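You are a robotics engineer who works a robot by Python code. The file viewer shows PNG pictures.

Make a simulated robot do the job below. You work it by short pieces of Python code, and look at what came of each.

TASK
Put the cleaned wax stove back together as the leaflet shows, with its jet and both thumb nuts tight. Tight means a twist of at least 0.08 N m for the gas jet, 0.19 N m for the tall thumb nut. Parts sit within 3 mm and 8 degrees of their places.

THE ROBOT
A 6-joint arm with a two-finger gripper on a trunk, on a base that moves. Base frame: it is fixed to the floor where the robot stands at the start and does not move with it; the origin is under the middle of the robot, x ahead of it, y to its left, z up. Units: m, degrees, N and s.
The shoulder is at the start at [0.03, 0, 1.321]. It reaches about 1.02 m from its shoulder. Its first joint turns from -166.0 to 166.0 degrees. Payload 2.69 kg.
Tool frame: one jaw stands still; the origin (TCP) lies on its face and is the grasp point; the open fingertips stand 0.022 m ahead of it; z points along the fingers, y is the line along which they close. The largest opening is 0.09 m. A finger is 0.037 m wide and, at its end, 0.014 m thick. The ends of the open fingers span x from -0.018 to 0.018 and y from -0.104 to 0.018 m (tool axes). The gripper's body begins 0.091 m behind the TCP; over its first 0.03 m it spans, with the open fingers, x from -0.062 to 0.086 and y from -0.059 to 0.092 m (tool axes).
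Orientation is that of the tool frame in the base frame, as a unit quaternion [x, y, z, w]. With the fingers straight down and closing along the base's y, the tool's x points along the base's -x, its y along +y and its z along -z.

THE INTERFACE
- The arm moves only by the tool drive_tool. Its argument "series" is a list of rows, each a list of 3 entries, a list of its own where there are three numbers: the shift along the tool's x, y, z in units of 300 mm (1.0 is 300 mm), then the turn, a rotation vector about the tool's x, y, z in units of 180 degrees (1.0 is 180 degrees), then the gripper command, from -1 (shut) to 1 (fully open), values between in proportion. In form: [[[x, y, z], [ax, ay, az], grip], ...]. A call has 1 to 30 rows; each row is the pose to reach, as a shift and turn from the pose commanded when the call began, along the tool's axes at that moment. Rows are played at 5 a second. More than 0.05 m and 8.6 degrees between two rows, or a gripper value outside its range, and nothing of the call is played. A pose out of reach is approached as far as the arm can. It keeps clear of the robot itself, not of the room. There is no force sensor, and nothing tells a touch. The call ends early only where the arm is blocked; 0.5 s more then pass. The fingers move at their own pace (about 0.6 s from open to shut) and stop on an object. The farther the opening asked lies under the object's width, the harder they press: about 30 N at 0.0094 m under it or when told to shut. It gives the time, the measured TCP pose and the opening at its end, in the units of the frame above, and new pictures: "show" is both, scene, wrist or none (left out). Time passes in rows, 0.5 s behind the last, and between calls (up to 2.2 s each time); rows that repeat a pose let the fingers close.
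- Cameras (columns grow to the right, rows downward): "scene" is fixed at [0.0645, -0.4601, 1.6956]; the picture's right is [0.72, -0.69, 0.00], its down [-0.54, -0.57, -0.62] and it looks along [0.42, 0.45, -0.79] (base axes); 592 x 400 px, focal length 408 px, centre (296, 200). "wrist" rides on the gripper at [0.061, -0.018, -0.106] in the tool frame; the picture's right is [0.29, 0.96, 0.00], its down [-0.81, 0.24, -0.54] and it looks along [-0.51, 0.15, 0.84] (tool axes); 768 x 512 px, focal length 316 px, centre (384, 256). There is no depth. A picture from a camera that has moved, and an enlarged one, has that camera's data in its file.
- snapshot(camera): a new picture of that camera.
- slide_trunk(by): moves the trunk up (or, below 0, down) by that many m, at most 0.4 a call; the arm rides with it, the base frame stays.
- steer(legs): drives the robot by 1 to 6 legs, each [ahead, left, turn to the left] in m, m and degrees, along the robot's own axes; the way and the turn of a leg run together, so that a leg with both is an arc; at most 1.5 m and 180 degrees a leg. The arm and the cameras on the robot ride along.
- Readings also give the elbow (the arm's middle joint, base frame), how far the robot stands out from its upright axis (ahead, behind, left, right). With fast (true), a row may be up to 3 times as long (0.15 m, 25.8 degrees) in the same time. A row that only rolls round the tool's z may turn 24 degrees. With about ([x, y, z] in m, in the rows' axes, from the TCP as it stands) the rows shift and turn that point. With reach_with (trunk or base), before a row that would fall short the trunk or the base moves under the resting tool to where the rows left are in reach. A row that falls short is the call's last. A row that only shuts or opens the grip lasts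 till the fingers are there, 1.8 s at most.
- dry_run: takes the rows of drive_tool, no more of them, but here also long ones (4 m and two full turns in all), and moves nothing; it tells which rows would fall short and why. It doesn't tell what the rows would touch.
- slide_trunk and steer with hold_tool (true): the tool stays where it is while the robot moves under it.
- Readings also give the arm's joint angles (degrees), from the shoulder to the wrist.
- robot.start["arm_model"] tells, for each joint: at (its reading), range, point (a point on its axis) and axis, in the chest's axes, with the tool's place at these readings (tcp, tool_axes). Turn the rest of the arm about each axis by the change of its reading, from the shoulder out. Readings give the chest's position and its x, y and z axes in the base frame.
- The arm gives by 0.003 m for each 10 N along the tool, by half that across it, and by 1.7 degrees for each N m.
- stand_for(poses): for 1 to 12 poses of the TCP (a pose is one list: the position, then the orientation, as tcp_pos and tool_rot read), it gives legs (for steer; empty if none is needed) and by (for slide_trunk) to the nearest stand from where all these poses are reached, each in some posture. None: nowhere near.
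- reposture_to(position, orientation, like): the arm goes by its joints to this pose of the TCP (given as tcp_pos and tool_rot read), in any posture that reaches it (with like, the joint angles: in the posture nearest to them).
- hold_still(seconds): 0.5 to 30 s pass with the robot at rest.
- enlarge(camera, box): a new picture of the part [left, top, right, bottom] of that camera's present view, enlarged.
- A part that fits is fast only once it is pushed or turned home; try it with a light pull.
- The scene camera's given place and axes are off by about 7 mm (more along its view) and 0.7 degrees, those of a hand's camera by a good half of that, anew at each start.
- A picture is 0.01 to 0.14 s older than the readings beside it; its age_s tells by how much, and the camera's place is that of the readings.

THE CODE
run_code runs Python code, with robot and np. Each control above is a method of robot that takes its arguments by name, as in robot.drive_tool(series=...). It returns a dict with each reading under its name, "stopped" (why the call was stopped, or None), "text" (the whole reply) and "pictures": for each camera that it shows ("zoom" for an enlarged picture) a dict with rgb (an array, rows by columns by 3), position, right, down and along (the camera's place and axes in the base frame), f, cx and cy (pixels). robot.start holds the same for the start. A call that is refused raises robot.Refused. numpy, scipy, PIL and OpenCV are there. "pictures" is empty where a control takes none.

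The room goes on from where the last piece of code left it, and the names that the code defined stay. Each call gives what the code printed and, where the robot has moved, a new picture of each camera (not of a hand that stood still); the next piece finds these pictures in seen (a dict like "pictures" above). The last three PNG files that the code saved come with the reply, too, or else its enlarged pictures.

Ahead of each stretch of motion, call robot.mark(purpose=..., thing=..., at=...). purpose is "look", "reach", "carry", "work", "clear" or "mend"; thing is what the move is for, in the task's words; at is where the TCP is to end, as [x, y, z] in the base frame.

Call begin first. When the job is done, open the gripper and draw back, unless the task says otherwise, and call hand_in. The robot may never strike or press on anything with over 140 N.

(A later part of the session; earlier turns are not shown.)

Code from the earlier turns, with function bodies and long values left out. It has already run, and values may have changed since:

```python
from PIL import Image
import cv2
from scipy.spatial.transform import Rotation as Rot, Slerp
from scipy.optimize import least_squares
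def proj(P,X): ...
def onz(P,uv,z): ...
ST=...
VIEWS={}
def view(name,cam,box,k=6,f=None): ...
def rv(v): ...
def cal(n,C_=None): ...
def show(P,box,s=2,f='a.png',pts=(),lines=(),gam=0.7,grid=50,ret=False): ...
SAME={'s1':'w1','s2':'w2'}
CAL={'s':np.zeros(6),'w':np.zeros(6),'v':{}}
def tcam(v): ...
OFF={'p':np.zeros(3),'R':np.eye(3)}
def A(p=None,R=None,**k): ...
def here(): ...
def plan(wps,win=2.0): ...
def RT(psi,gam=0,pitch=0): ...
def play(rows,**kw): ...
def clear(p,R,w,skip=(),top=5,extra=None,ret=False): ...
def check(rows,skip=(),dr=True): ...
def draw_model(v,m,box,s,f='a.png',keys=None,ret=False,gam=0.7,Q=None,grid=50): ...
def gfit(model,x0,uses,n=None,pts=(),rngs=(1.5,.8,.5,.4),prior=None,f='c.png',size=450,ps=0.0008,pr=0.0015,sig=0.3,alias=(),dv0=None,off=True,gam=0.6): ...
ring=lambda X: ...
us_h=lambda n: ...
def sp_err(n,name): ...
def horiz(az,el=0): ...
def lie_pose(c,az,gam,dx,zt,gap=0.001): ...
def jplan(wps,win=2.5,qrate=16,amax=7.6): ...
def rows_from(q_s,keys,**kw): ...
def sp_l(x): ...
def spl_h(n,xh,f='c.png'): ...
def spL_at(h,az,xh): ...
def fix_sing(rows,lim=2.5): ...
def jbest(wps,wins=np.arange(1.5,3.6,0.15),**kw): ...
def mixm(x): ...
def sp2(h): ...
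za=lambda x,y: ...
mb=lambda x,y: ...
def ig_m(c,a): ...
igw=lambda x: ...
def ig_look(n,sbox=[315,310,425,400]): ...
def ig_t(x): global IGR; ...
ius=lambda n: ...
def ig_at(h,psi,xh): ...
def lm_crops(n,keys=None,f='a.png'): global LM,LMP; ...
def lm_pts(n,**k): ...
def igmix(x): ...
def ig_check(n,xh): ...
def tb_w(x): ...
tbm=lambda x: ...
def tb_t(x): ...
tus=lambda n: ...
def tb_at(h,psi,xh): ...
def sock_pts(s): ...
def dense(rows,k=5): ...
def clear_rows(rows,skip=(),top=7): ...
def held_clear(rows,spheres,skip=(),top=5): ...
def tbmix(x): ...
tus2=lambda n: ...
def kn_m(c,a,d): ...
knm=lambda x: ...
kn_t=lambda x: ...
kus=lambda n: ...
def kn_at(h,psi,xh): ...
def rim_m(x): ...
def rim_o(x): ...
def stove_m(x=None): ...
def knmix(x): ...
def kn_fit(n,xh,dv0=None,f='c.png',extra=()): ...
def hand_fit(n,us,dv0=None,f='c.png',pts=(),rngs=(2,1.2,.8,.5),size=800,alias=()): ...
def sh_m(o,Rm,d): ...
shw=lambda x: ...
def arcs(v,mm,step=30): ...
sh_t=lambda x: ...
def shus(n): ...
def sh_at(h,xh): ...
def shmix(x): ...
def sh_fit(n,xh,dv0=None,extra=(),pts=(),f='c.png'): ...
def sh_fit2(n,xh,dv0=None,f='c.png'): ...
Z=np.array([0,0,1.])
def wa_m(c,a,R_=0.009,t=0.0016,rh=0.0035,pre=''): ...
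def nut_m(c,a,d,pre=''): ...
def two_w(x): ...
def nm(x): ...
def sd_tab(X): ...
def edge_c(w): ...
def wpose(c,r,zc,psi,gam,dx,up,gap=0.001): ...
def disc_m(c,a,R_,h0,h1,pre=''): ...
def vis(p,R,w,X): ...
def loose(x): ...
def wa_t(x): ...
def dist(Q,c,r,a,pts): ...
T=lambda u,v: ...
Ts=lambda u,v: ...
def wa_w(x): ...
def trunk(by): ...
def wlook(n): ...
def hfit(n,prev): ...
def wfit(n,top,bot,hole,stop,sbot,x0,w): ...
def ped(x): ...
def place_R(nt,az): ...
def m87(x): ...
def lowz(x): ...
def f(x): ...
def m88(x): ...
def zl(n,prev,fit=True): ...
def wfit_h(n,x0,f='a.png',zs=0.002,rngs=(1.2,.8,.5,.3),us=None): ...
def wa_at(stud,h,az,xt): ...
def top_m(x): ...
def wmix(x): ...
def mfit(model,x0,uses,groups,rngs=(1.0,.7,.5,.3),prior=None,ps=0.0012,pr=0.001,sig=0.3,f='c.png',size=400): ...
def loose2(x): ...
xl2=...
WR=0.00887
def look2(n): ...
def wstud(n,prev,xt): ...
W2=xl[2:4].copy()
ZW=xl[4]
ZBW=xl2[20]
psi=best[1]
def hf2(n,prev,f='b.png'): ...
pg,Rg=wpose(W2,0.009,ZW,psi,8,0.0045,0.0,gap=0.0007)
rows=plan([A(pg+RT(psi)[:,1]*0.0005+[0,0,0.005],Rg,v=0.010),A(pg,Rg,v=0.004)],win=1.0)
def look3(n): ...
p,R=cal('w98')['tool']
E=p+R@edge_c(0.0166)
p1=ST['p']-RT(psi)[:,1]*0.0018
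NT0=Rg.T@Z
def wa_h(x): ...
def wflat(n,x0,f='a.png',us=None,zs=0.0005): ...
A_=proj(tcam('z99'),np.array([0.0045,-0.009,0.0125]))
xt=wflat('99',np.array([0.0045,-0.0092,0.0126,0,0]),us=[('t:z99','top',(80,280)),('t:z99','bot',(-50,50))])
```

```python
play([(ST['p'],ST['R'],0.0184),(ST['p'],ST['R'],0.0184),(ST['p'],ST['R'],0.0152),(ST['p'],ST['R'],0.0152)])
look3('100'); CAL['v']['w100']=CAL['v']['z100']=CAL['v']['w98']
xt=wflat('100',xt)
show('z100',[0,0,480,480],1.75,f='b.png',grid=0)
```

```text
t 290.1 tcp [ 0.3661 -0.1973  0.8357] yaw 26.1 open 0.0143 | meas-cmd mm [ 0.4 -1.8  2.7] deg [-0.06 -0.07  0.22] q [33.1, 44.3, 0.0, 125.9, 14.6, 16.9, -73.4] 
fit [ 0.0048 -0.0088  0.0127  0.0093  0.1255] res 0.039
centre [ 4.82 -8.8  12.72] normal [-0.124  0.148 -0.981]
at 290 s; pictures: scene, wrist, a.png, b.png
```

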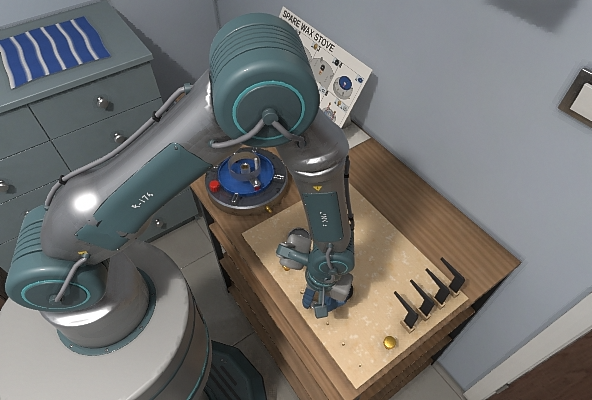

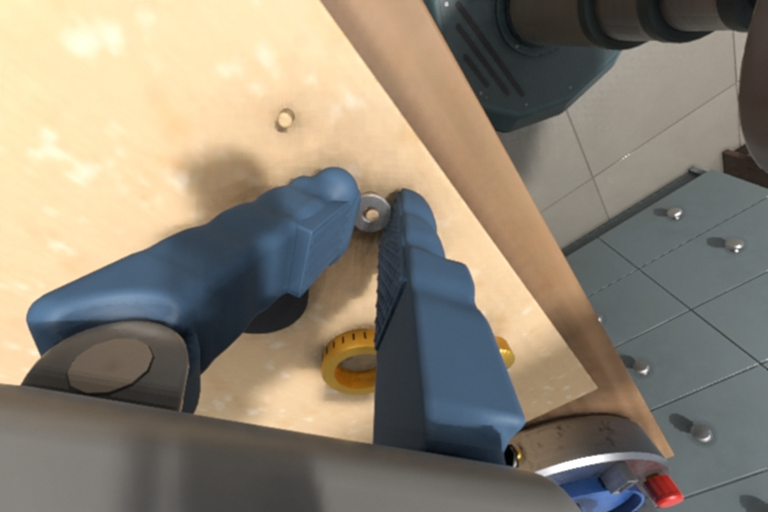

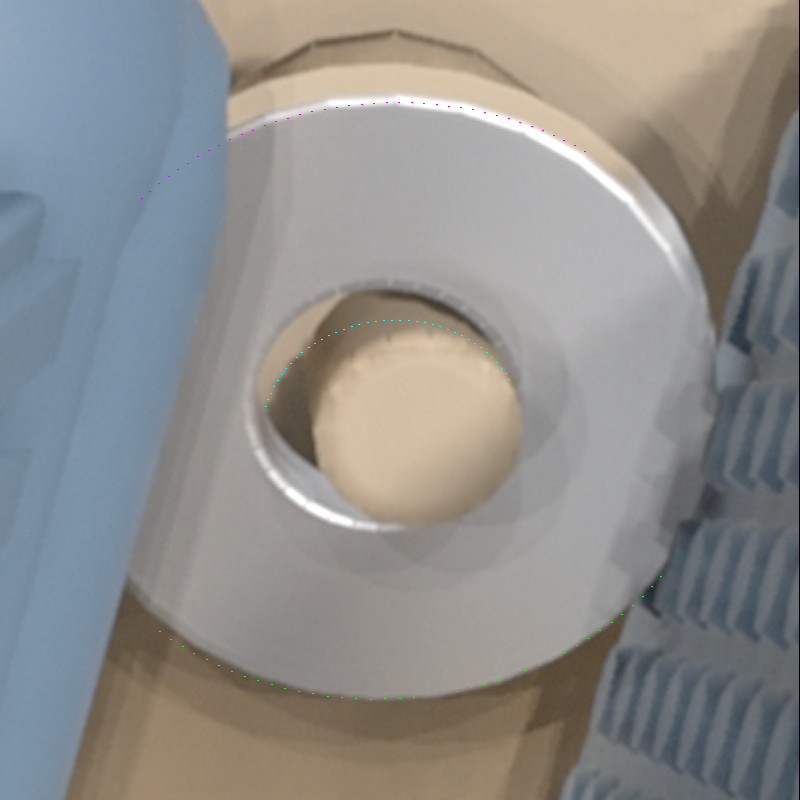

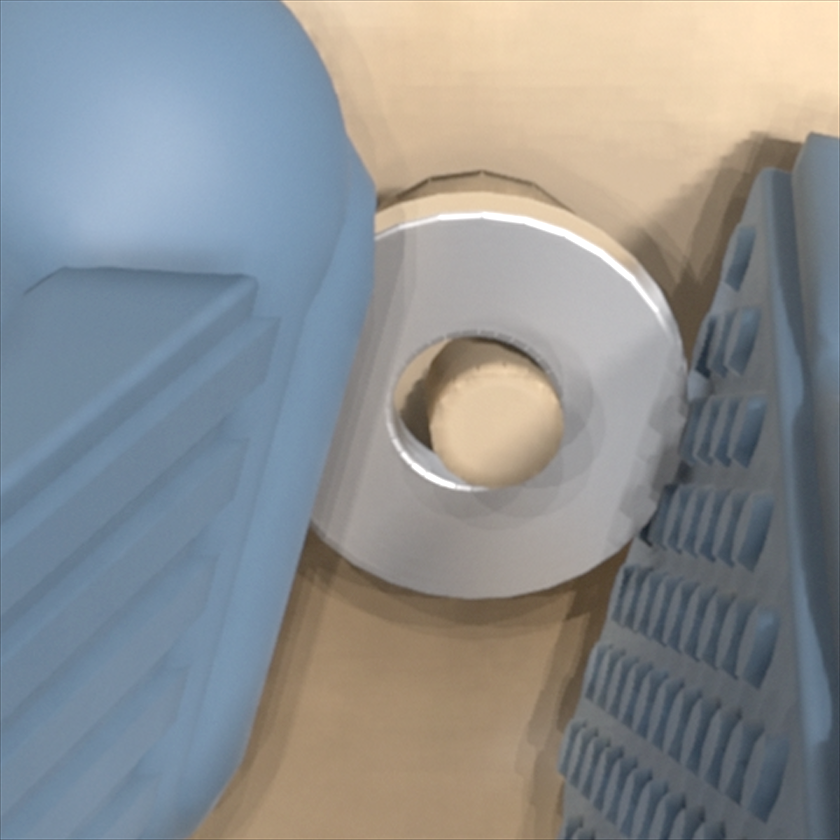

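```python
def hf3(n,prev):
    w='w'+n
    us=[(w,'capt',(185,270)),(w,'crin',(-20,100)),(w,'crin',(100,190)),(w,'crinb',(120,215))]
    def mod(x):
        m=loose2(xl2); m['pg']=(np.r_[PG2[:2],PG2[2]],PG2[3],Z); m['pb']=(np.r_[PB2[:2],ZBW],PB2[2],Z); return m
    gfit(mod,[0.],us+[('z'+n,'pg',(100,260)),('z'+n,'pb',(-15,15))],n,dv0=CAL['v']['w'+prev],alias=['z'+n],rngs=(1.0,.6,.4,.3),f=None,ps=0.0012,pr=0.001,prior=lambda x:x)
# feature tracking on the board between the wrist views gives the hand's relative motion
def relmotion(a,b,zpl,boxes):
    Qa,Qb=cal(a),VIEWS[b]; ga=cv2.GaussianBlur(cv2.cvtColor(np.asarray(VIEWS[a]['rgb']).astype(np.uint8),cv2.COLOR_RGB2GRAY).astype(np.float32),(0,0),1); gb=cv2.GaussianBlur(cv2.cvtColor(np.asarray(VIEWS[b]['rgb']).astype(np.uint8),cv2.COLOR_RGB2GRAY).astype(np.float32),(0,0),1)
    X=[];U=[]
    for (u,v,z) in boxes:
        h=28; sr=34; t=ga[v-h:v+h+1,u-h:u+h+1]; c=cv2.matchTemplate(gb[v-h-sr:v+h+sr+1,u-h-sr:u+h+sr+1],t,cv2.TM_CCOEFF_NORMED); j,i=np.unravel_index(c[1:-1,1:-1].argmax(),c[1:-1,1:-1].shape); j+=1;i+=1
        dx=(c[j,i-1]-c[j,i+1])/(2*(c[j,i-1]-2*c[j,i]+c[j,i+1])); dy=(c[j-1,i]-c[j+1,i])/(2*(c[j-1,i]-2*c[j,i]+c[j+1,i]))
        if c[j,i]>0.8: X.append(onz(Qa,(u,v),z)); U.append((u+i+dx-sr,v+j+dy-sr))
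    X=np.array(X);U=np.array(U)
    def f(d):
        CAL['v'][b]=d; return np.r_[(np.array([proj(cal(b),x) for x in X])-U).ravel()/0.4,d[3:]/0.001]
    s=least_squares(f,np.array(CAL['v'][a],float),x_scale=1e-3,loss='soft_l1'); r=f(s.x); print(b,len(X),'pts, res px',np.abs(r[:-3]*0.4).round(1).max())
    return cal(b)['tool']
fe=[(826,357,0.818),(1040,1040,0.816),(985,1085,0.82),(1060,1160,0.823),(1760,1165,ZBW),(230,105,ZBW),(115,405,ZBW),(760,150,ZBW),(1990,640,0.6)][:8]
p98,R98=cal('w98')['tool']
for n in ('99','100'):
    p,R=relmotion('w98','w'+n,ZBW,fe); CAL['v']['z'+n]=CAL['v']['w'+n]; print(n,'moved (x_h,y_h,z) mm',(RT(psi).T@(p-p98)*[1,1,-1]*1000).round(2),np.degrees(Rot.from_matrix(R98.T@R).as_rotvec()).round(2))
for n,w in (('99',0.0166),('100',0.0143)):
    p,R=cal('w'+n)['tool']; E=p+R@edge_c(w); print(n,'edge centre above mid plane %.2f, from the washer axis %.2f'%((E[2]-ZW)*1e3,(W2-E[:2])@RT(psi)[:2,1]*1e3),'tip above board %.2f'%(((p+R@[0,0,0.024])[2]-ZBW)*1e3))
print(ST['last']['text'])
```

```text
w99 8 pts, res px 0.8
99 moved (x_h,y_h,z) mm [ 0.23 -2.39  0.63] [-0.05  0.03  0.01]
w100 6 pts, res px 1.3
100 moved (x_h,y_h,z) mm [ 0.38 -2.85  3.5 ] [0.22 0.04 0.05]
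99 edge centre above mid plane 0.72, from the washer axis 16.68 tip above board 0.81
100 edge centre above mid plane 4.62, from the washer axis 14.96 tip above board 3.66
t: 290.1
tcp_pos: [0.3661, -0.1973, 0.8357]
tool_rot: [-0.225, 0.972, 0.068, -0.015]
opening: 0.0143
joint angles: [33.1, 44.3, 0.0, 125.9, 14.6, 16.9, -73.4]
elbow: [0.2908, -0.1731, 1.4359]
joints allow a turn about the tool's z of: [240.0, -100.0]
trunk travel left (down, up): [-0.241, 0.299]
robot x, y, heading: [0.0022, 0.0009, -0.2]
stands out: [0.438, 0.27, 0.27, 0.287]
chest position: [0.0029, -0.0014, 1.1735]
chest axes: [[1.0, 0.0, -0.0023], [0.0, 1.0, 0.0012], [0.0023, -0.0012, 1.0]]
at 290 s; pictures: none, as the robot has not moved
```

```python
view('s100','scene',[285,275,345,335],6); SAME['s100']='w100'
view('y100','wrist',[340,185,400,245],6)
ims=[show('z99',[130,90,410,370],3,ret=True,grid=0,gam=1),show('z100',[130,90,410,370],3,ret=True,grid=0,gam=1)]
out=Image.new('RGB',(1680,840)); out.paste(ims[0],(0,0)); out.paste(ims[1],(840,0)); out.save('a.png')
show('s100',[0,0,360,360],2.5,f='b.png',grid=0)
for n,w in (('99',0.0215),('100',0.0143)):
    Q=tcam('z'+n); e=edge_c(w); d=Q['position']-e; d[0]=0; D=np.linalg.norm(d); d/=D; s_=np.cross([1,0,0],d)
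    if s_[1]<0: s_=-s_
    print(n,[((proj(Q,e+[x,0,0]+0.0074*(0.0074/D*d+s_))-[130,90])*3).round(0).tolist() for x in (0,0.004,0.008)])
```

```text
99 [[-174.0, 483.0], [-139.0, 335.0], [-102.0, 183.0]]
100 [[116.0, 604.0], [156.0, 458.0], [198.0, 307.0]]
at 290 s; pictures: a.png, b.png
```

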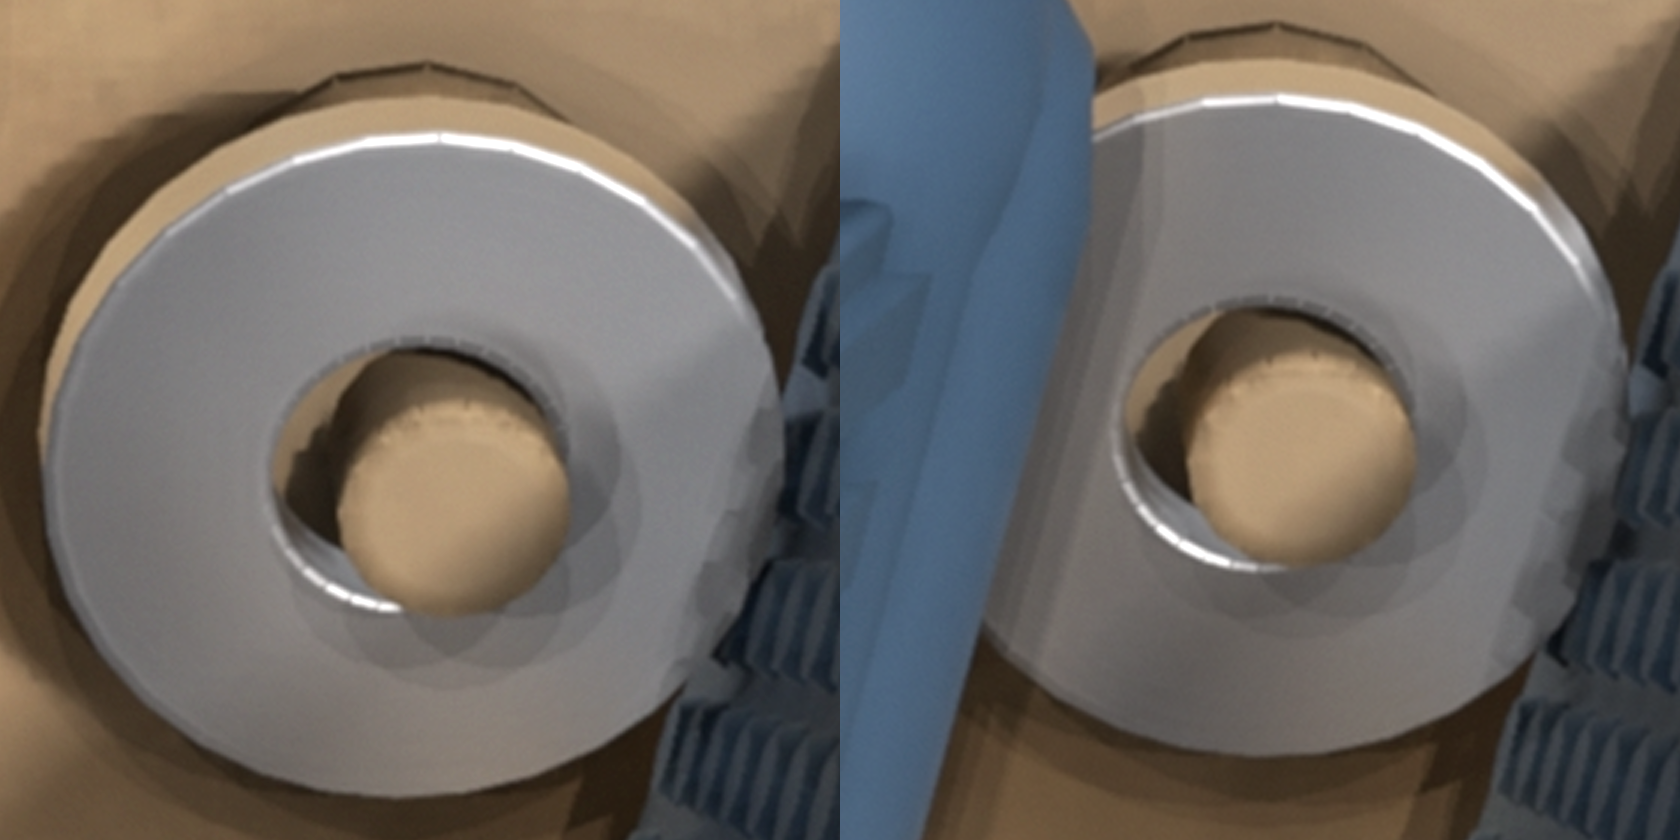

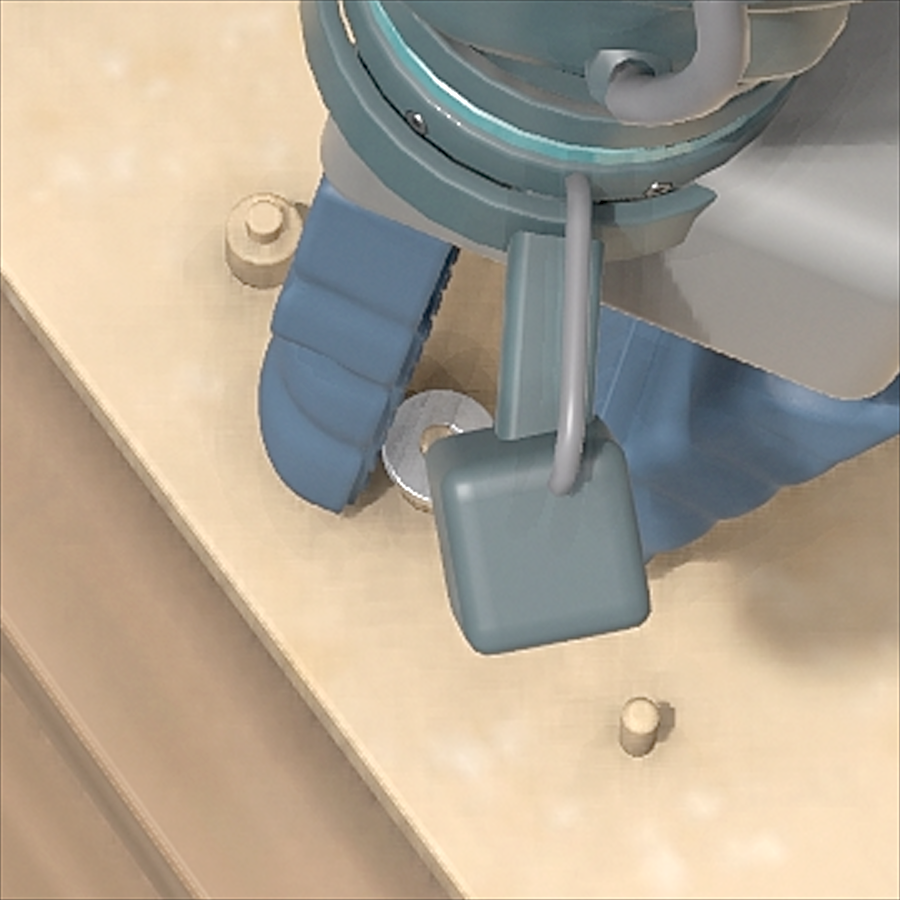

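```python
robot.mark(purpose='mend',thing='washer',at=list(map(float,here()[0])))
W2b=W2-RT(psi)[:2,1]*0.0006   # pushed to the end of its play
OFF['p']=np.array([0.0003,-0.0002,0.0008])
def wpose2(c,gam,zmov,gap):
    """the washer's mid plane meets the moving side at tool z = zmov"""
    R=RT(psi,gam); g=np.radians(gam); zp=zmov+0.018*np.sin(g)
    return np.r_[c,ZW]+RT(psi)[:,1]*(0.009+0.0008*np.tan(g)+gap)-R@np.array([0.0045,0,zp]),R
for gam in (10,11.5,13):
    p,R=wpose2(W2b,gam,0.0095,0)
    print(gam,'tip above board %.1f'%(((p+R@[0,0,0.024])[2]-ZBW)*1e3),end=' '); clear(p,R,0.0172,top=3,skip=('w2','ped2')); clear(p,R,0.0215,top=3,skip=('w2','ped2'))
pg,Rg=wpose2(W2b,11.5,0.0095,0.0)
pa=pg+RT(psi)[:,1]*0.0012+[0,0,0.0018]
r1=[(ST['p']+[0,0,0.003],ST['R'],0.0152),(ST['p']+RT(psi)[:,1]*0.0005+[0,0,0.0055],ST['R'],0.0152),(ST['p']+RT(psi)[:,1]*0.001+[0,0,0.0055],ST['R'],0.0215),(ST['p']+RT(psi)[:,1]*0.001+[0,0,0.0055],ST['R'],0.0215)]
sav=dict(ST); ST['p'],ST['R'],ST['w']=r1[-1]
r2=plan([A(pa+[0,0,0.003],Rg,a=3),A(pa,Rg,v=0.003)],win=1.0); ST.update(sav)
check(r1+r2,dr=False); play(r1+r2)
look3('101'); hf2('101','98')
p,R=cal('w101')['tool']; print('tip above board %.2f'%(((p+R@[0,0,0.024])[2]-ZBW)*1e3)); clear(p,R,0.0215,top=4)
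```

```text
10 tip above board -1.2 board/tip -0.3  ped1/fixed 8.9  table/tip 11.4
board/tip -1.8  ped1/fixed 8.9  cap/tip 9.9
11.5 tip above board -0.7 board/tip -0.6  ped1/fixed 9.4  table/tip 11.1
board/tip -2.2  ped1/fixed 9.4  table/tip 9.5
13 tip above board -0.2 board/tip -0.9  ped1/fixed 9.5  table/tip 10.8
board/tip -2.6  table/tip 9.1  ped1/fixed 9.5
8 rows; q min [ 33.  44.   0. 124.  14.  17. -74.] max [ 34.  45.   0. 126.  15.  22. -72.] end [ 34.  45.   0. 124.  15.  22. -74.] max step [1. 1. 0. 1. 1. 3. 1.] err 0.0
path: w2/edge -0.9 @0.2  board/tip -0.4 @8.0  ped2/edge 2.1 @0.2  ped1/fixed 8.4 @7.6  cap/tip 10.2 @2.6  pg1/fixed 10.7 @7.6  table/tip 11.3 @8.0
t 292.5 tcp [ 0.3656 -0.1963  0.8347] yaw 25.9 open 0.0221 | meas-cmd mm [ 0.  -1.5  1.3] deg [-0.04  0.01  0.1 ] q [33.8, 45.5, 0.0, 123.7, 15.8, 21.3, -74.9] 
fit [0.] res 0.039 dv [ 0.37  2.15 -0.31] [-0.03 -0.01 -0.  ]
OFF [1.39 0.5  0.59] [-0.06 -0.    0.1 ]
washer in tool [  5.76 -10.03  12.69]
tip above board 0.91
board/tip -0.6  w2/fixed 1.3  ped2/fixed 4.3  ped1/fixed 7.9
at 292 s; pictures: scene, wrist, b.png
```

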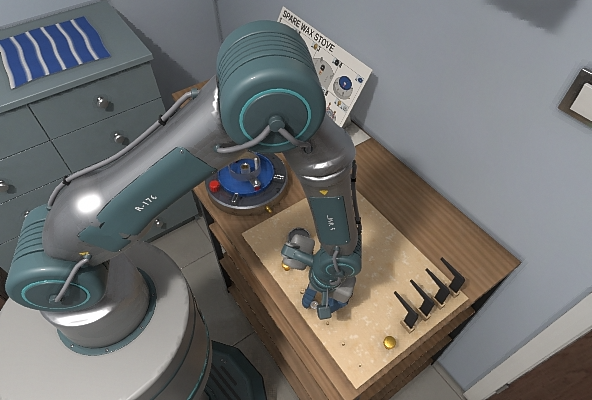

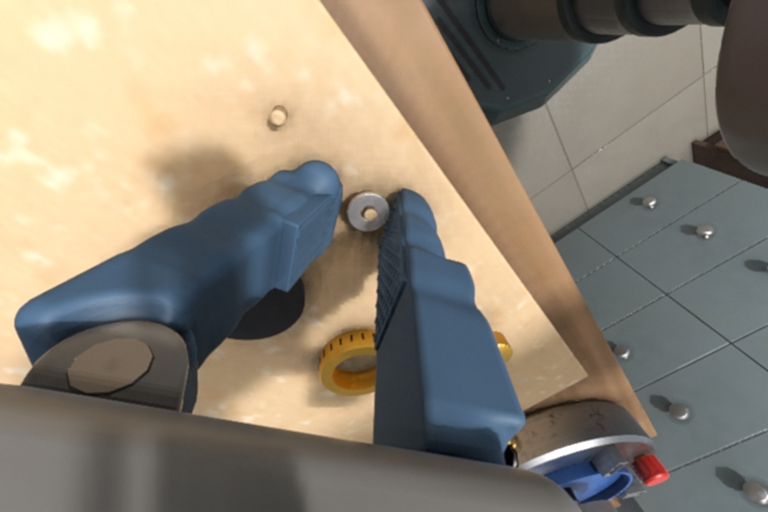

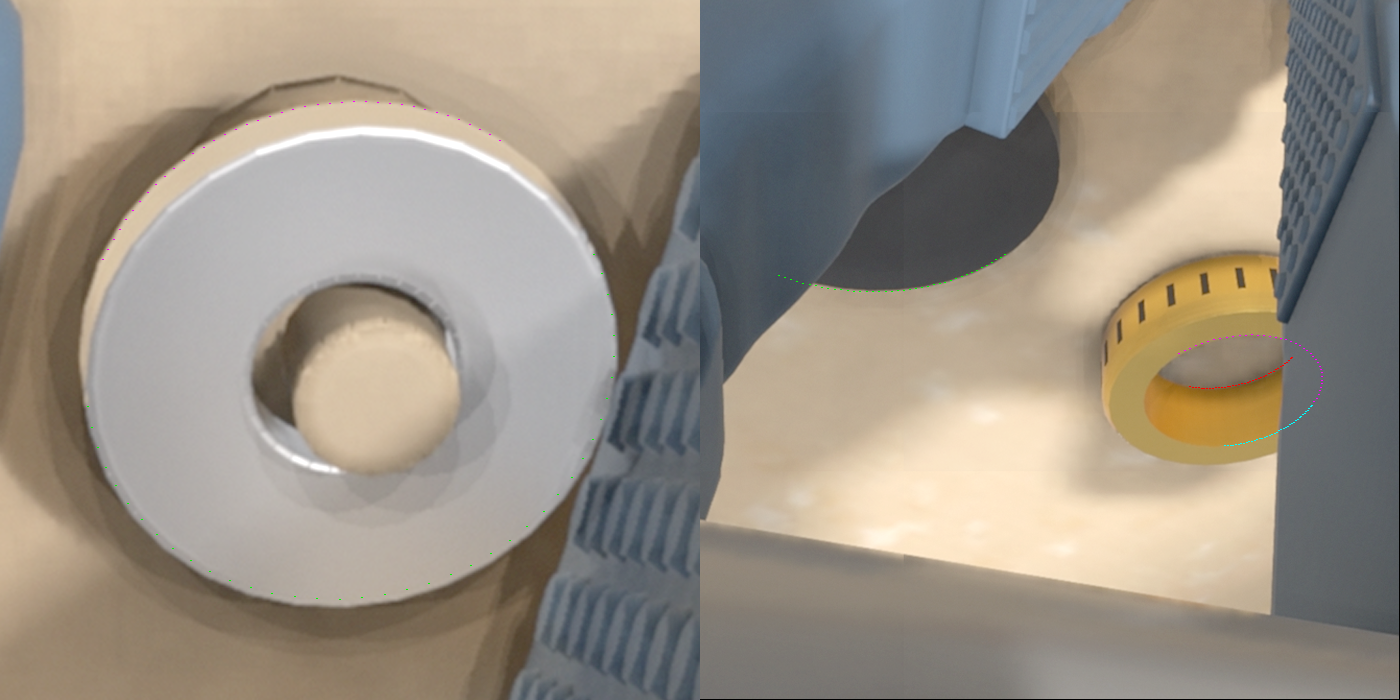

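```python
p1=ST['p']-RT(psi)[:,1]*0.0008+[0,0,-0.0024]
play([(ST['p'],ST['R'],0.0185),(ST['p']+(p1-ST['p'])*0.5,ST['R'],0.0185),(p1,ST['R'],0.0185)])
look3('102')
fe=[(831,354,0.818),(1035,1035,0.816),(985,1075,0.82),(1060,1155,0.823),(1730,1120,ZBW)]
pa_,Ra_=cal('w101')['tool']
p,R=relmotion('w101','w102',ZBW,fe); CAL['v']['z102']=CAL['v']['w102']; print('moved (x_h,y_h,up) mm',(RT(psi).T@(p-pa_)*[1,1,-1]*1000).round(2),np.degrees(Rot.from_matrix(Ra_.T@R).as_rotvec()).round(2))
print('washer in tool',(R.T@(np.r_[W2,ZW]-p)*1000).round(2),'tip above board %.2f'%(((p+R@[0,0,0.024])[2]-ZBW)*1e3)); clear(p,R,0.0185,top=4)
ims=[show('z101',[60,60,440,440],2.2,ret=True,grid=0,gam=1),show('z102',[60,60,440,440],2.2,ret=True,grid=0,gam=1)]
out=Image.new('RGB',(1680,840)); out.paste(ims[0],(0,0)); out.paste(ims[1],(840,0)); out.save('a.png')
```

```text
t 293.3 tcp [ 0.3656 -0.1958  0.8316] yaw 25.9 open 0.0186 | meas-cmd mm [-0.3 -0.3  0.6] deg [0.07 0.04 0.09] q [33.8, 45.7, 0.0, 123.5, 15.8, 21.4, -75.0] 
w102 5 pts, res px 0.3
moved (x_h,y_h,up) mm [ 0.02 -0.13 -1.38] [-0.13 -0.02 -0.03]
washer in tool [ 5.74 -9.65 11.34] tip above board -0.45
board/tip -0.9  w2/fixed 0.5  ped2/edge 3.6  ped1/fixed 8.0
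at 293 s; pictures: scene, wrist, a.png
```

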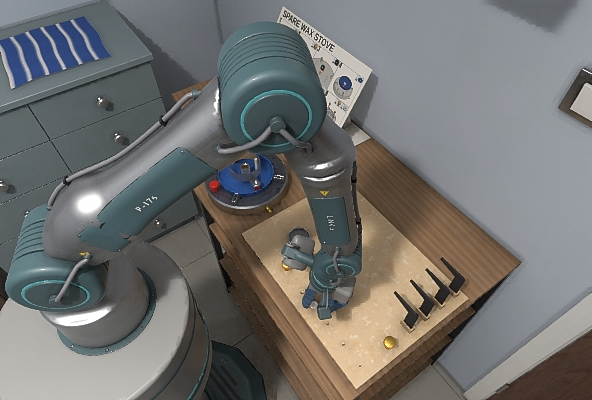

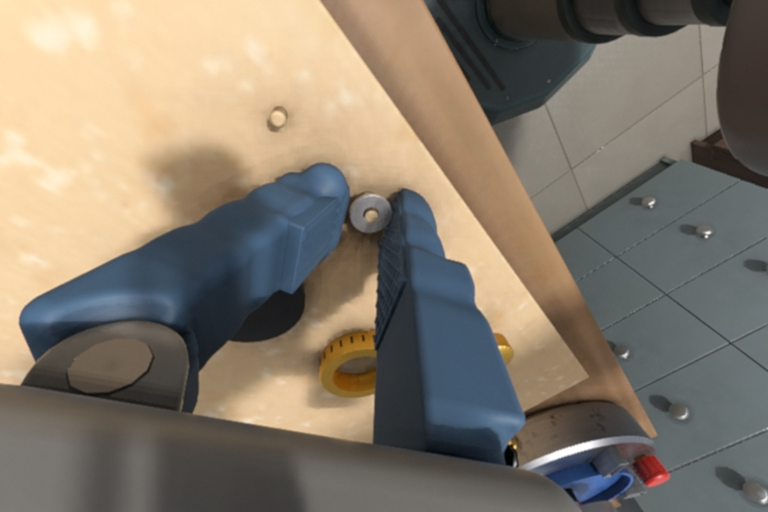

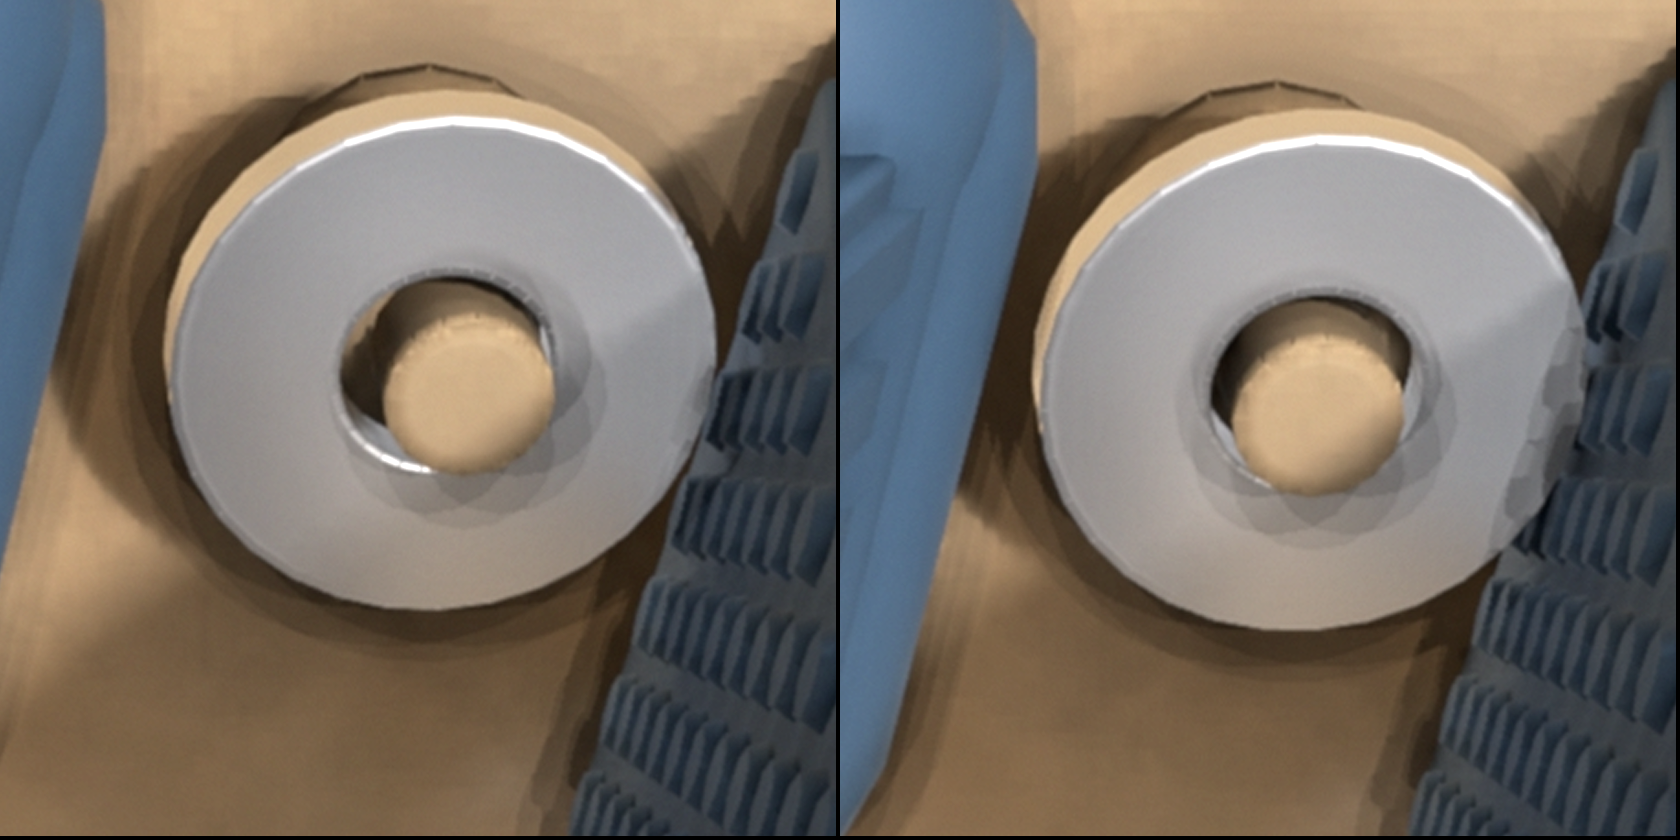

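```python
p1=ST['p']+[0,0,-0.0007]
play([(p1,ST['R'],0.0185),(p1,ST['R'],0.0153),(p1,ST['R'],0.0153)])
look3('103')
pa_,Ra_=cal('w102')['tool']
p,R=relmotion('w102','w103',ZBW,fe); CAL['v']['z103']=CAL['v']['w103']; print('moved (x_h,y_h,up) mm',(RT(psi).T@(p-pa_)*[1,1,-1]*1000).round(2),np.degrees(Rot.from_matrix(Ra_.T@R).as_rotvec()).round(2))
ims=[show('z102',[60,60,440,440],2.2,ret=True,grid=0,gam=1),show('z103',[60,60,440,440],2.2,ret=True,grid=0,gam=1)]
out=Image.new('RGB',(1680,840)); out.paste(ims[0],(0,0)); out.paste(ims[1],(840,0)); out.save('a.png')
```

```text
t 294.0 tcp [ 0.3657 -0.196   0.8316] yaw 26.0 open 0.0156 | meas-cmd mm [-0.2 -0.5  1.3] deg [0.06 0.14 0.24] q [33.9, 45.8, 0.0, 123.4, 15.9, 21.5, -75.2] 
w103 5 pts, res px 0.3
moved (x_h,y_h,up) mm [ 0.07 -0.26  0.22] [-0.12  0.03 -0.01]
at 294 s; pictures: scene, wrist, a.png
```

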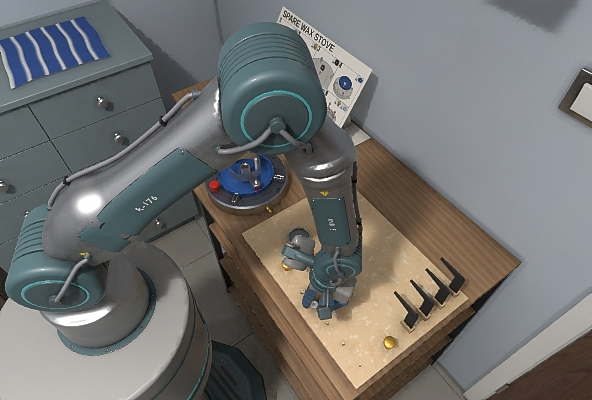

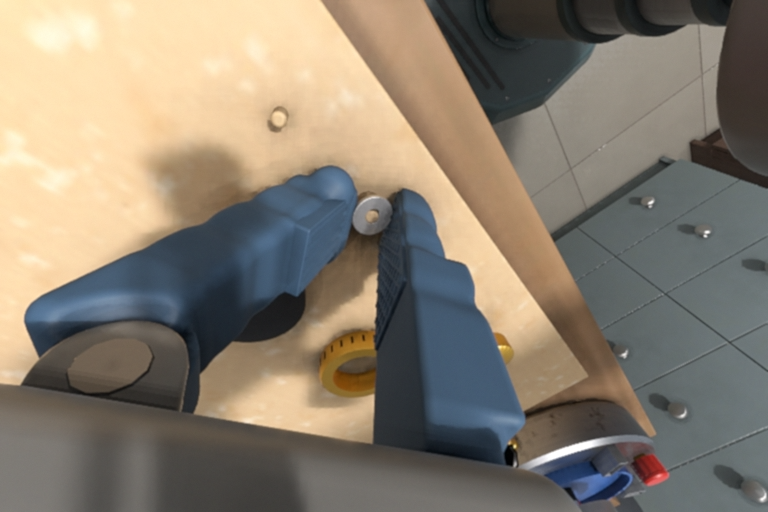

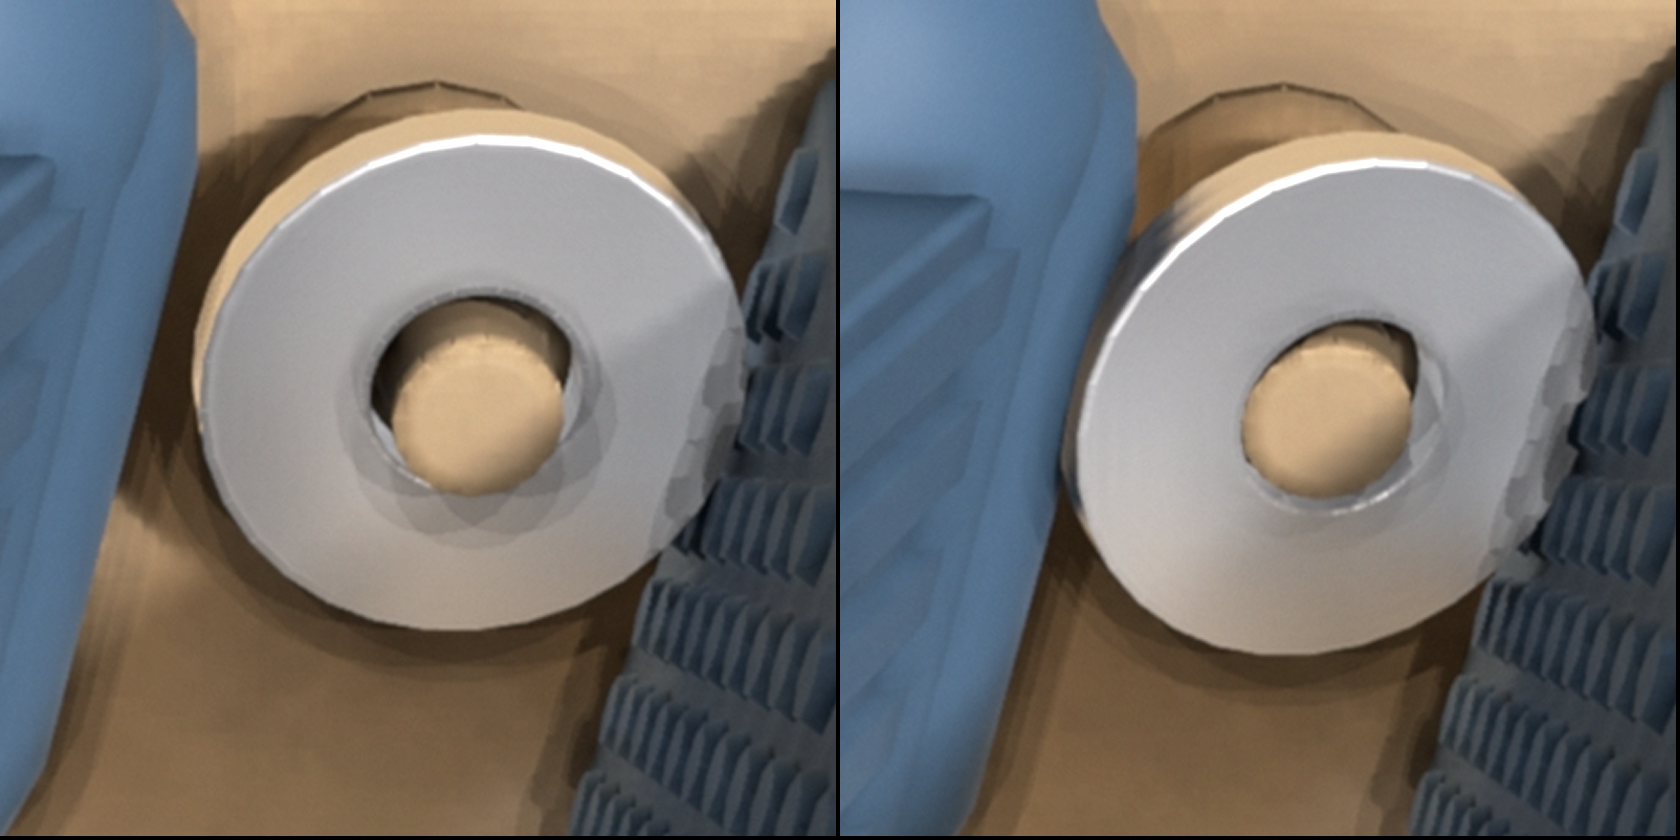

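```python
def wpts(n,top,bot,hole,x0,T_,zs=0.001):
    Q=tcam('z'+n); top,bot,hole=[[T_(*p) for p in L] for L in (top,bot,hole)]
    def mod(x):
        a=rv([x[3],x[4],0])@np.array([0,0,-1.]); return {'top':(x[:3]+a*0.0008,0.00882,a),'bot':(x[:3]-a*0.00065,0.00895,a),'in':(x[:3]+a*0.0008,0.00345,a)}
    def f(x):
        m=mod(x); return np.r_[dist(Q,*m['top'],top),dist(Q,*m['bot'],bot),dist(Q,*m['in'],hole),(x[2]-x0[2])/zs]
    sc=np.array([1e-3]*3+[0.05]*2); x0=np.array(x0)
    s=least_squares(lambda y:f(x0+(y-10)*sc),np.full(5,10.),diff_step=3e-3); x=x0+(s.x-10)*sc; m=mod(x); a=m['top'][2]
    e=np.array([0,1.,0])-a*a[1]; e/=np.linalg.norm(e)
    print('centre',(x[:3]*1e3).round(2),'normal',a.round(3),'tilt in tool %.1f'%np.degrees(np.arcsin(a[1])),'cost %.1f'%s.cost,'pad end',((x[:3]+e*0.009)*1e3).round(1),'jaw end',((x[:3]-e*0.009)*1e3).round(1))
    return x,m
TL=lambda u,v:np.array([60+(u+.5)/2.2-.5,60+(v+.5)/2.2-.5]); TR=lambda u,v:TL(u-840,v)
x102,m102=wpts('102',[(490,142),(370,170),(270,243),(215,340),(210,430),(250,520),(340,600),(450,629),(560,610),(660,540),(715,280),(630,180)],[(470,110),(340,143),(250,220),(198,320),(590,132)],[(480,291),(400,325),(364,390),(390,462),(585,365),(550,312)],[0.0057,-0.009,0.0113,0.2,0],TL)
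x103,m103=wpts('103',[(1385,165),(1270,195),(1170,260),(1105,345),(1079,440),(1095,530),(1160,610),(1280,653),(1400,632),(1500,565),(1560,245),(1480,182)],[(1365,131),(1250,160),(1160,220),(1095,310),(1064,420),(1470,150)],[(1365,313),(1290,340),(1243,405),(1255,480),(1330,516),(1410,488),(1445,405),(1425,340)],[0.0057,-0.008,0.009,0.45,0],TR)
for n,x in (('102',x102),('103',x103)):
    p,R=cal('w'+n)['tool']; a=R@rv([x[3],x[4],0])@np.array([0,0,-1.]); print(n,'world tilt %.1f'%np.degrees(np.arccos(a[2])),'centre above board %.1f'%(((p+R@x[:3])[2]-ZBW)*1e3))
print(edge_c(0.0156))
ims=[draw_model('z102',m102,[60,60,440,440],2.2,ret=True,grid=0,Q=tcam('z102')),draw_model('z103',m103,[60,60,440,440],2.2,ret=True,grid=0,Q=tcam('z103'))]
out=Image.new('RGB',(1680,840)); out.paste(ims[0],(0,0)); out.paste(ims[1],(840,0)); out.save('a.png')
```

```text
centre [ 5.23 -8.85 12.67] normal [ 0.017  0.199 -0.98 ] tilt in tool 11.5 cost 63.4 pad end [ 5.2 -0.  14.5] jaw end [  5.3 -17.7  10.9]
centre [ 6.11 -8.09  9.48] normal [ 0.027  0.39  -0.921] tilt in tool 22.9 cost 44.6 pad end [ 6.   0.2 13. ] jaw end [  6.2 -16.4   6. ]
102 world tilt 1.0 centre above board 8.9
103 world tilt 11.4 centre above board 12.4
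[ 0.     -0.0238  0.0102]
at 294 s; pictures: a.png
```

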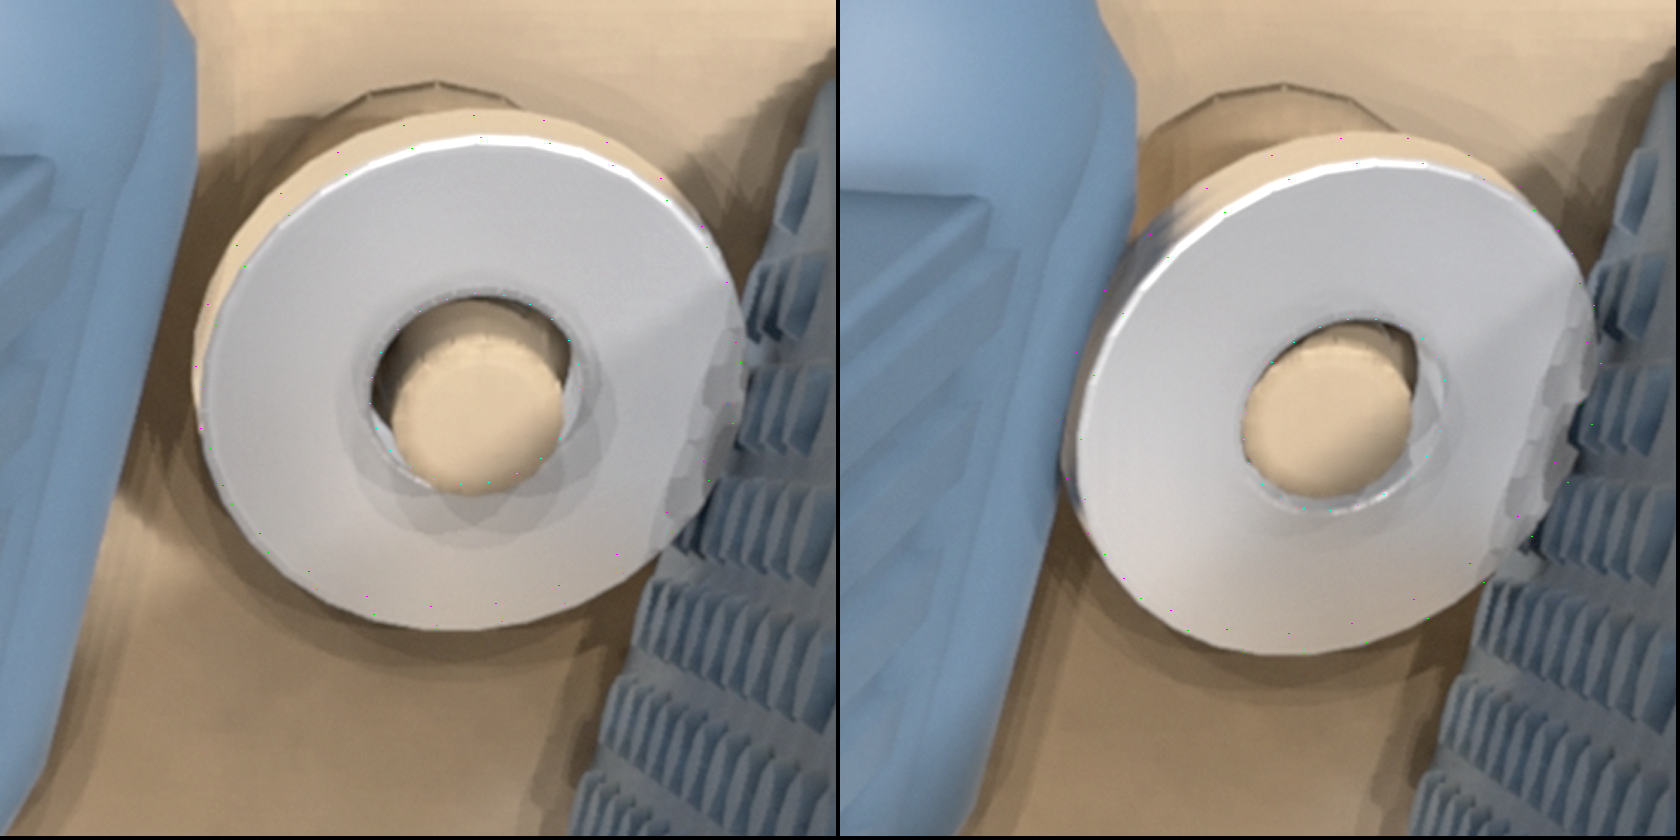

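```python
piv=np.array([0.0055,0,0.0133]); c_=ST['p']+ST['R']@piv
def rot_about(dg,dz):
    R=ST['R']@Rot.from_euler('x',-dg,degrees=True).as_matrix(); return c_-R@piv+[0,0,dz],R
rows=[(*rot_about(-0.8,0.0010),0.0205),(*rot_about(-2.0,0.0016),0.0205),(*rot_about(-2.8,0.0012),0.0205),(*rot_about(-2.8,0.0005),0.0205)]
play(rows)
look3('104')
def relmotion(a,b,boxes,d0=None):
    """board features of view a, found again in view b near where they are expected"""
    Qa=cal(a); G=lambda v:cv2.GaussianBlur(cv2.cvtColor(np.asarray(VIEWS[v]['rgb']).astype(np.uint8),cv2.COLOR_RGB2GRAY).astype(np.float32),(0,0),1)
    ga,gb=G(a),G(b); CAL['v'][b]=np.array(CAL['v'][a] if d0 is None else d0,float); Qb=cal(b); X=[];U=[]
    for (u,v,z) in boxes:
        h=28; sr=22; X0=onz(Qa,(u,v),z); src=np.float32([[u,v],[u+20,v],[u,v+20]]); dst=np.float32([proj(Qb,onz(Qa,q,z)) for q in src])
        ub,vb=np.round(dst[0]).astype(int); M=cv2.getAffineTransform(src,dst-dst[0]+np.float32([h,h])); t=cv2.warpAffine(ga,M,(2*h+1,2*h+1),flags=cv2.INTER_CUBIC)
        if min(ub,vb)<h+sr: continue
        c=cv2.matchTemplate(gb[vb-h-sr:vb+h+sr+1,ub-h-sr:ub+h+sr+1],t,cv2.TM_CCOEFF_NORMED); j,i=np.unravel_index(c[1:-1,1:-1].argmax(),c[1:-1,1:-1].shape); j+=1;i+=1
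        dx=(c[j,i-1]-c[j,i+1])/(2*(c[j,i-1]-2*c[j,i]+c[j,i+1])); dy=(c[j-1,i]-c[j+1,i])/(2*(c[j-1,i]-2*c[j,i]+c[j+1,i]))
        if c[j,i]>0.8: X.append(X0); U.append((ub+i+dx-sr,vb+j+dy-sr))
    X=np.array(X);U=np.array(U)
    def f(d):
        CAL['v'][b]=d; Q=cal(b); return np.r_[(np.array([proj(Q,x) for x in X])-U).ravel()/0.4,d[3:]/0.001]
    s=least_squares(f,CAL['v'][b].copy(),x_scale=1e-3,loss='soft_l1'); r=f(s.x); print(b,len(X),'pts, res px',np.abs(r[:-3]*0.4).round(1).max(),end='; ')
    if 'z'+b[1:] in VIEWS: CAL['v']['z'+b[1:]]=CAL['v'][b]
    return cal(b)['tool']
fe=[(826,357,0.8175),(1040,1035,0.816),(985,1085,0.82),(1060,1165,0.823),(1785,1165,ZBW),(230,105,ZBW),(115,405,ZBW),(760,150,ZBW),(1097,650,0.823)]
for n in ('98','99','100','101','102','103','104'):
    p,R=relmotion('w98','w'+n,fe) if n!='98' else cal('w98')['tool']
    E=p+R@edge_c(0.0172); wt=R.T@(np.r_[W2,ZW]-p); g=np.degrees(np.arcsin((R.T@Z)[1]))
    print(n,'gam %.1f'%g,'peg-centred washer in tool',(wt*1e3).round(2),'e %.2f'%((E[2]-ZW)*1e3),'zmid %.2f'%((wt[2]-0.009*np.sin(np.radians(g)))*1e3),'tip %.2f'%(((p+R@[0,0,0.024])[2]-ZBW)*1e3))
ims=[show('z102',[60,60,440,440],2.2,ret=True,grid=0,gam=1),show('z104',[60,60,440,440],2.2,ret=True,grid=0,gam=1)]
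out=Image.new('RGB',(1680,840)); out.paste(ims[0],(0,0)); out.paste(ims[1],(840,0)); out.save('a.png')
```

```text
t 295.0 tcp [ 0.3652 -0.1959  0.8319] yaw 25.9 open 0.0205 | meas-cmd mm [-0.4 -1.   1. ] deg [-0.19  0.02  0.16] q [33.0, 44.9, 0.0, 125.5, 14.6, 17.3, -73.3] 
98 gam 8.1 peg-centred washer in tool [  4.54 -10.68  12.52] e -0.13 zmid 11.26 tip 0.17
w99 9 pts, res px 1.0; 99 gam 8.1 peg-centred washer in tool [ 4.26 -8.43 13.47] e 0.47 zmid 12.19 tip 0.79
w100 9 pts, res px 3.8; 100 gam 7.9 peg-centred washer in tool [ 4.31 -8.3  16.01] e 3.05 zmid 14.77 tip 3.26
w101 9 pts, res px 2.0; 101 gam 11.3 peg-centred washer in tool [ 5.77 -9.59 12.99] e -0.74 zmid 11.22 tip 1.10
w102 9 pts, res px 3.0; 102 gam 11.5 peg-centred washer in tool [ 5.71 -9.25 11.85] e -1.97 zmid 10.06 tip -0.07
w103 8 pts, res px 2.1; 103 gam 11.6 peg-centred washer in tool [ 5.67 -9.   11.76] e -2.13 zmid 9.95 tip -0.16
w104 9 pts, res px 0.9; 104 gam 8.5 peg-centred washer in tool [ 5.36 -8.76 12.43] e -0.62 zmid 11.10 tip -0.15
at 295 s; pictures: scene, wrist, a.png
```

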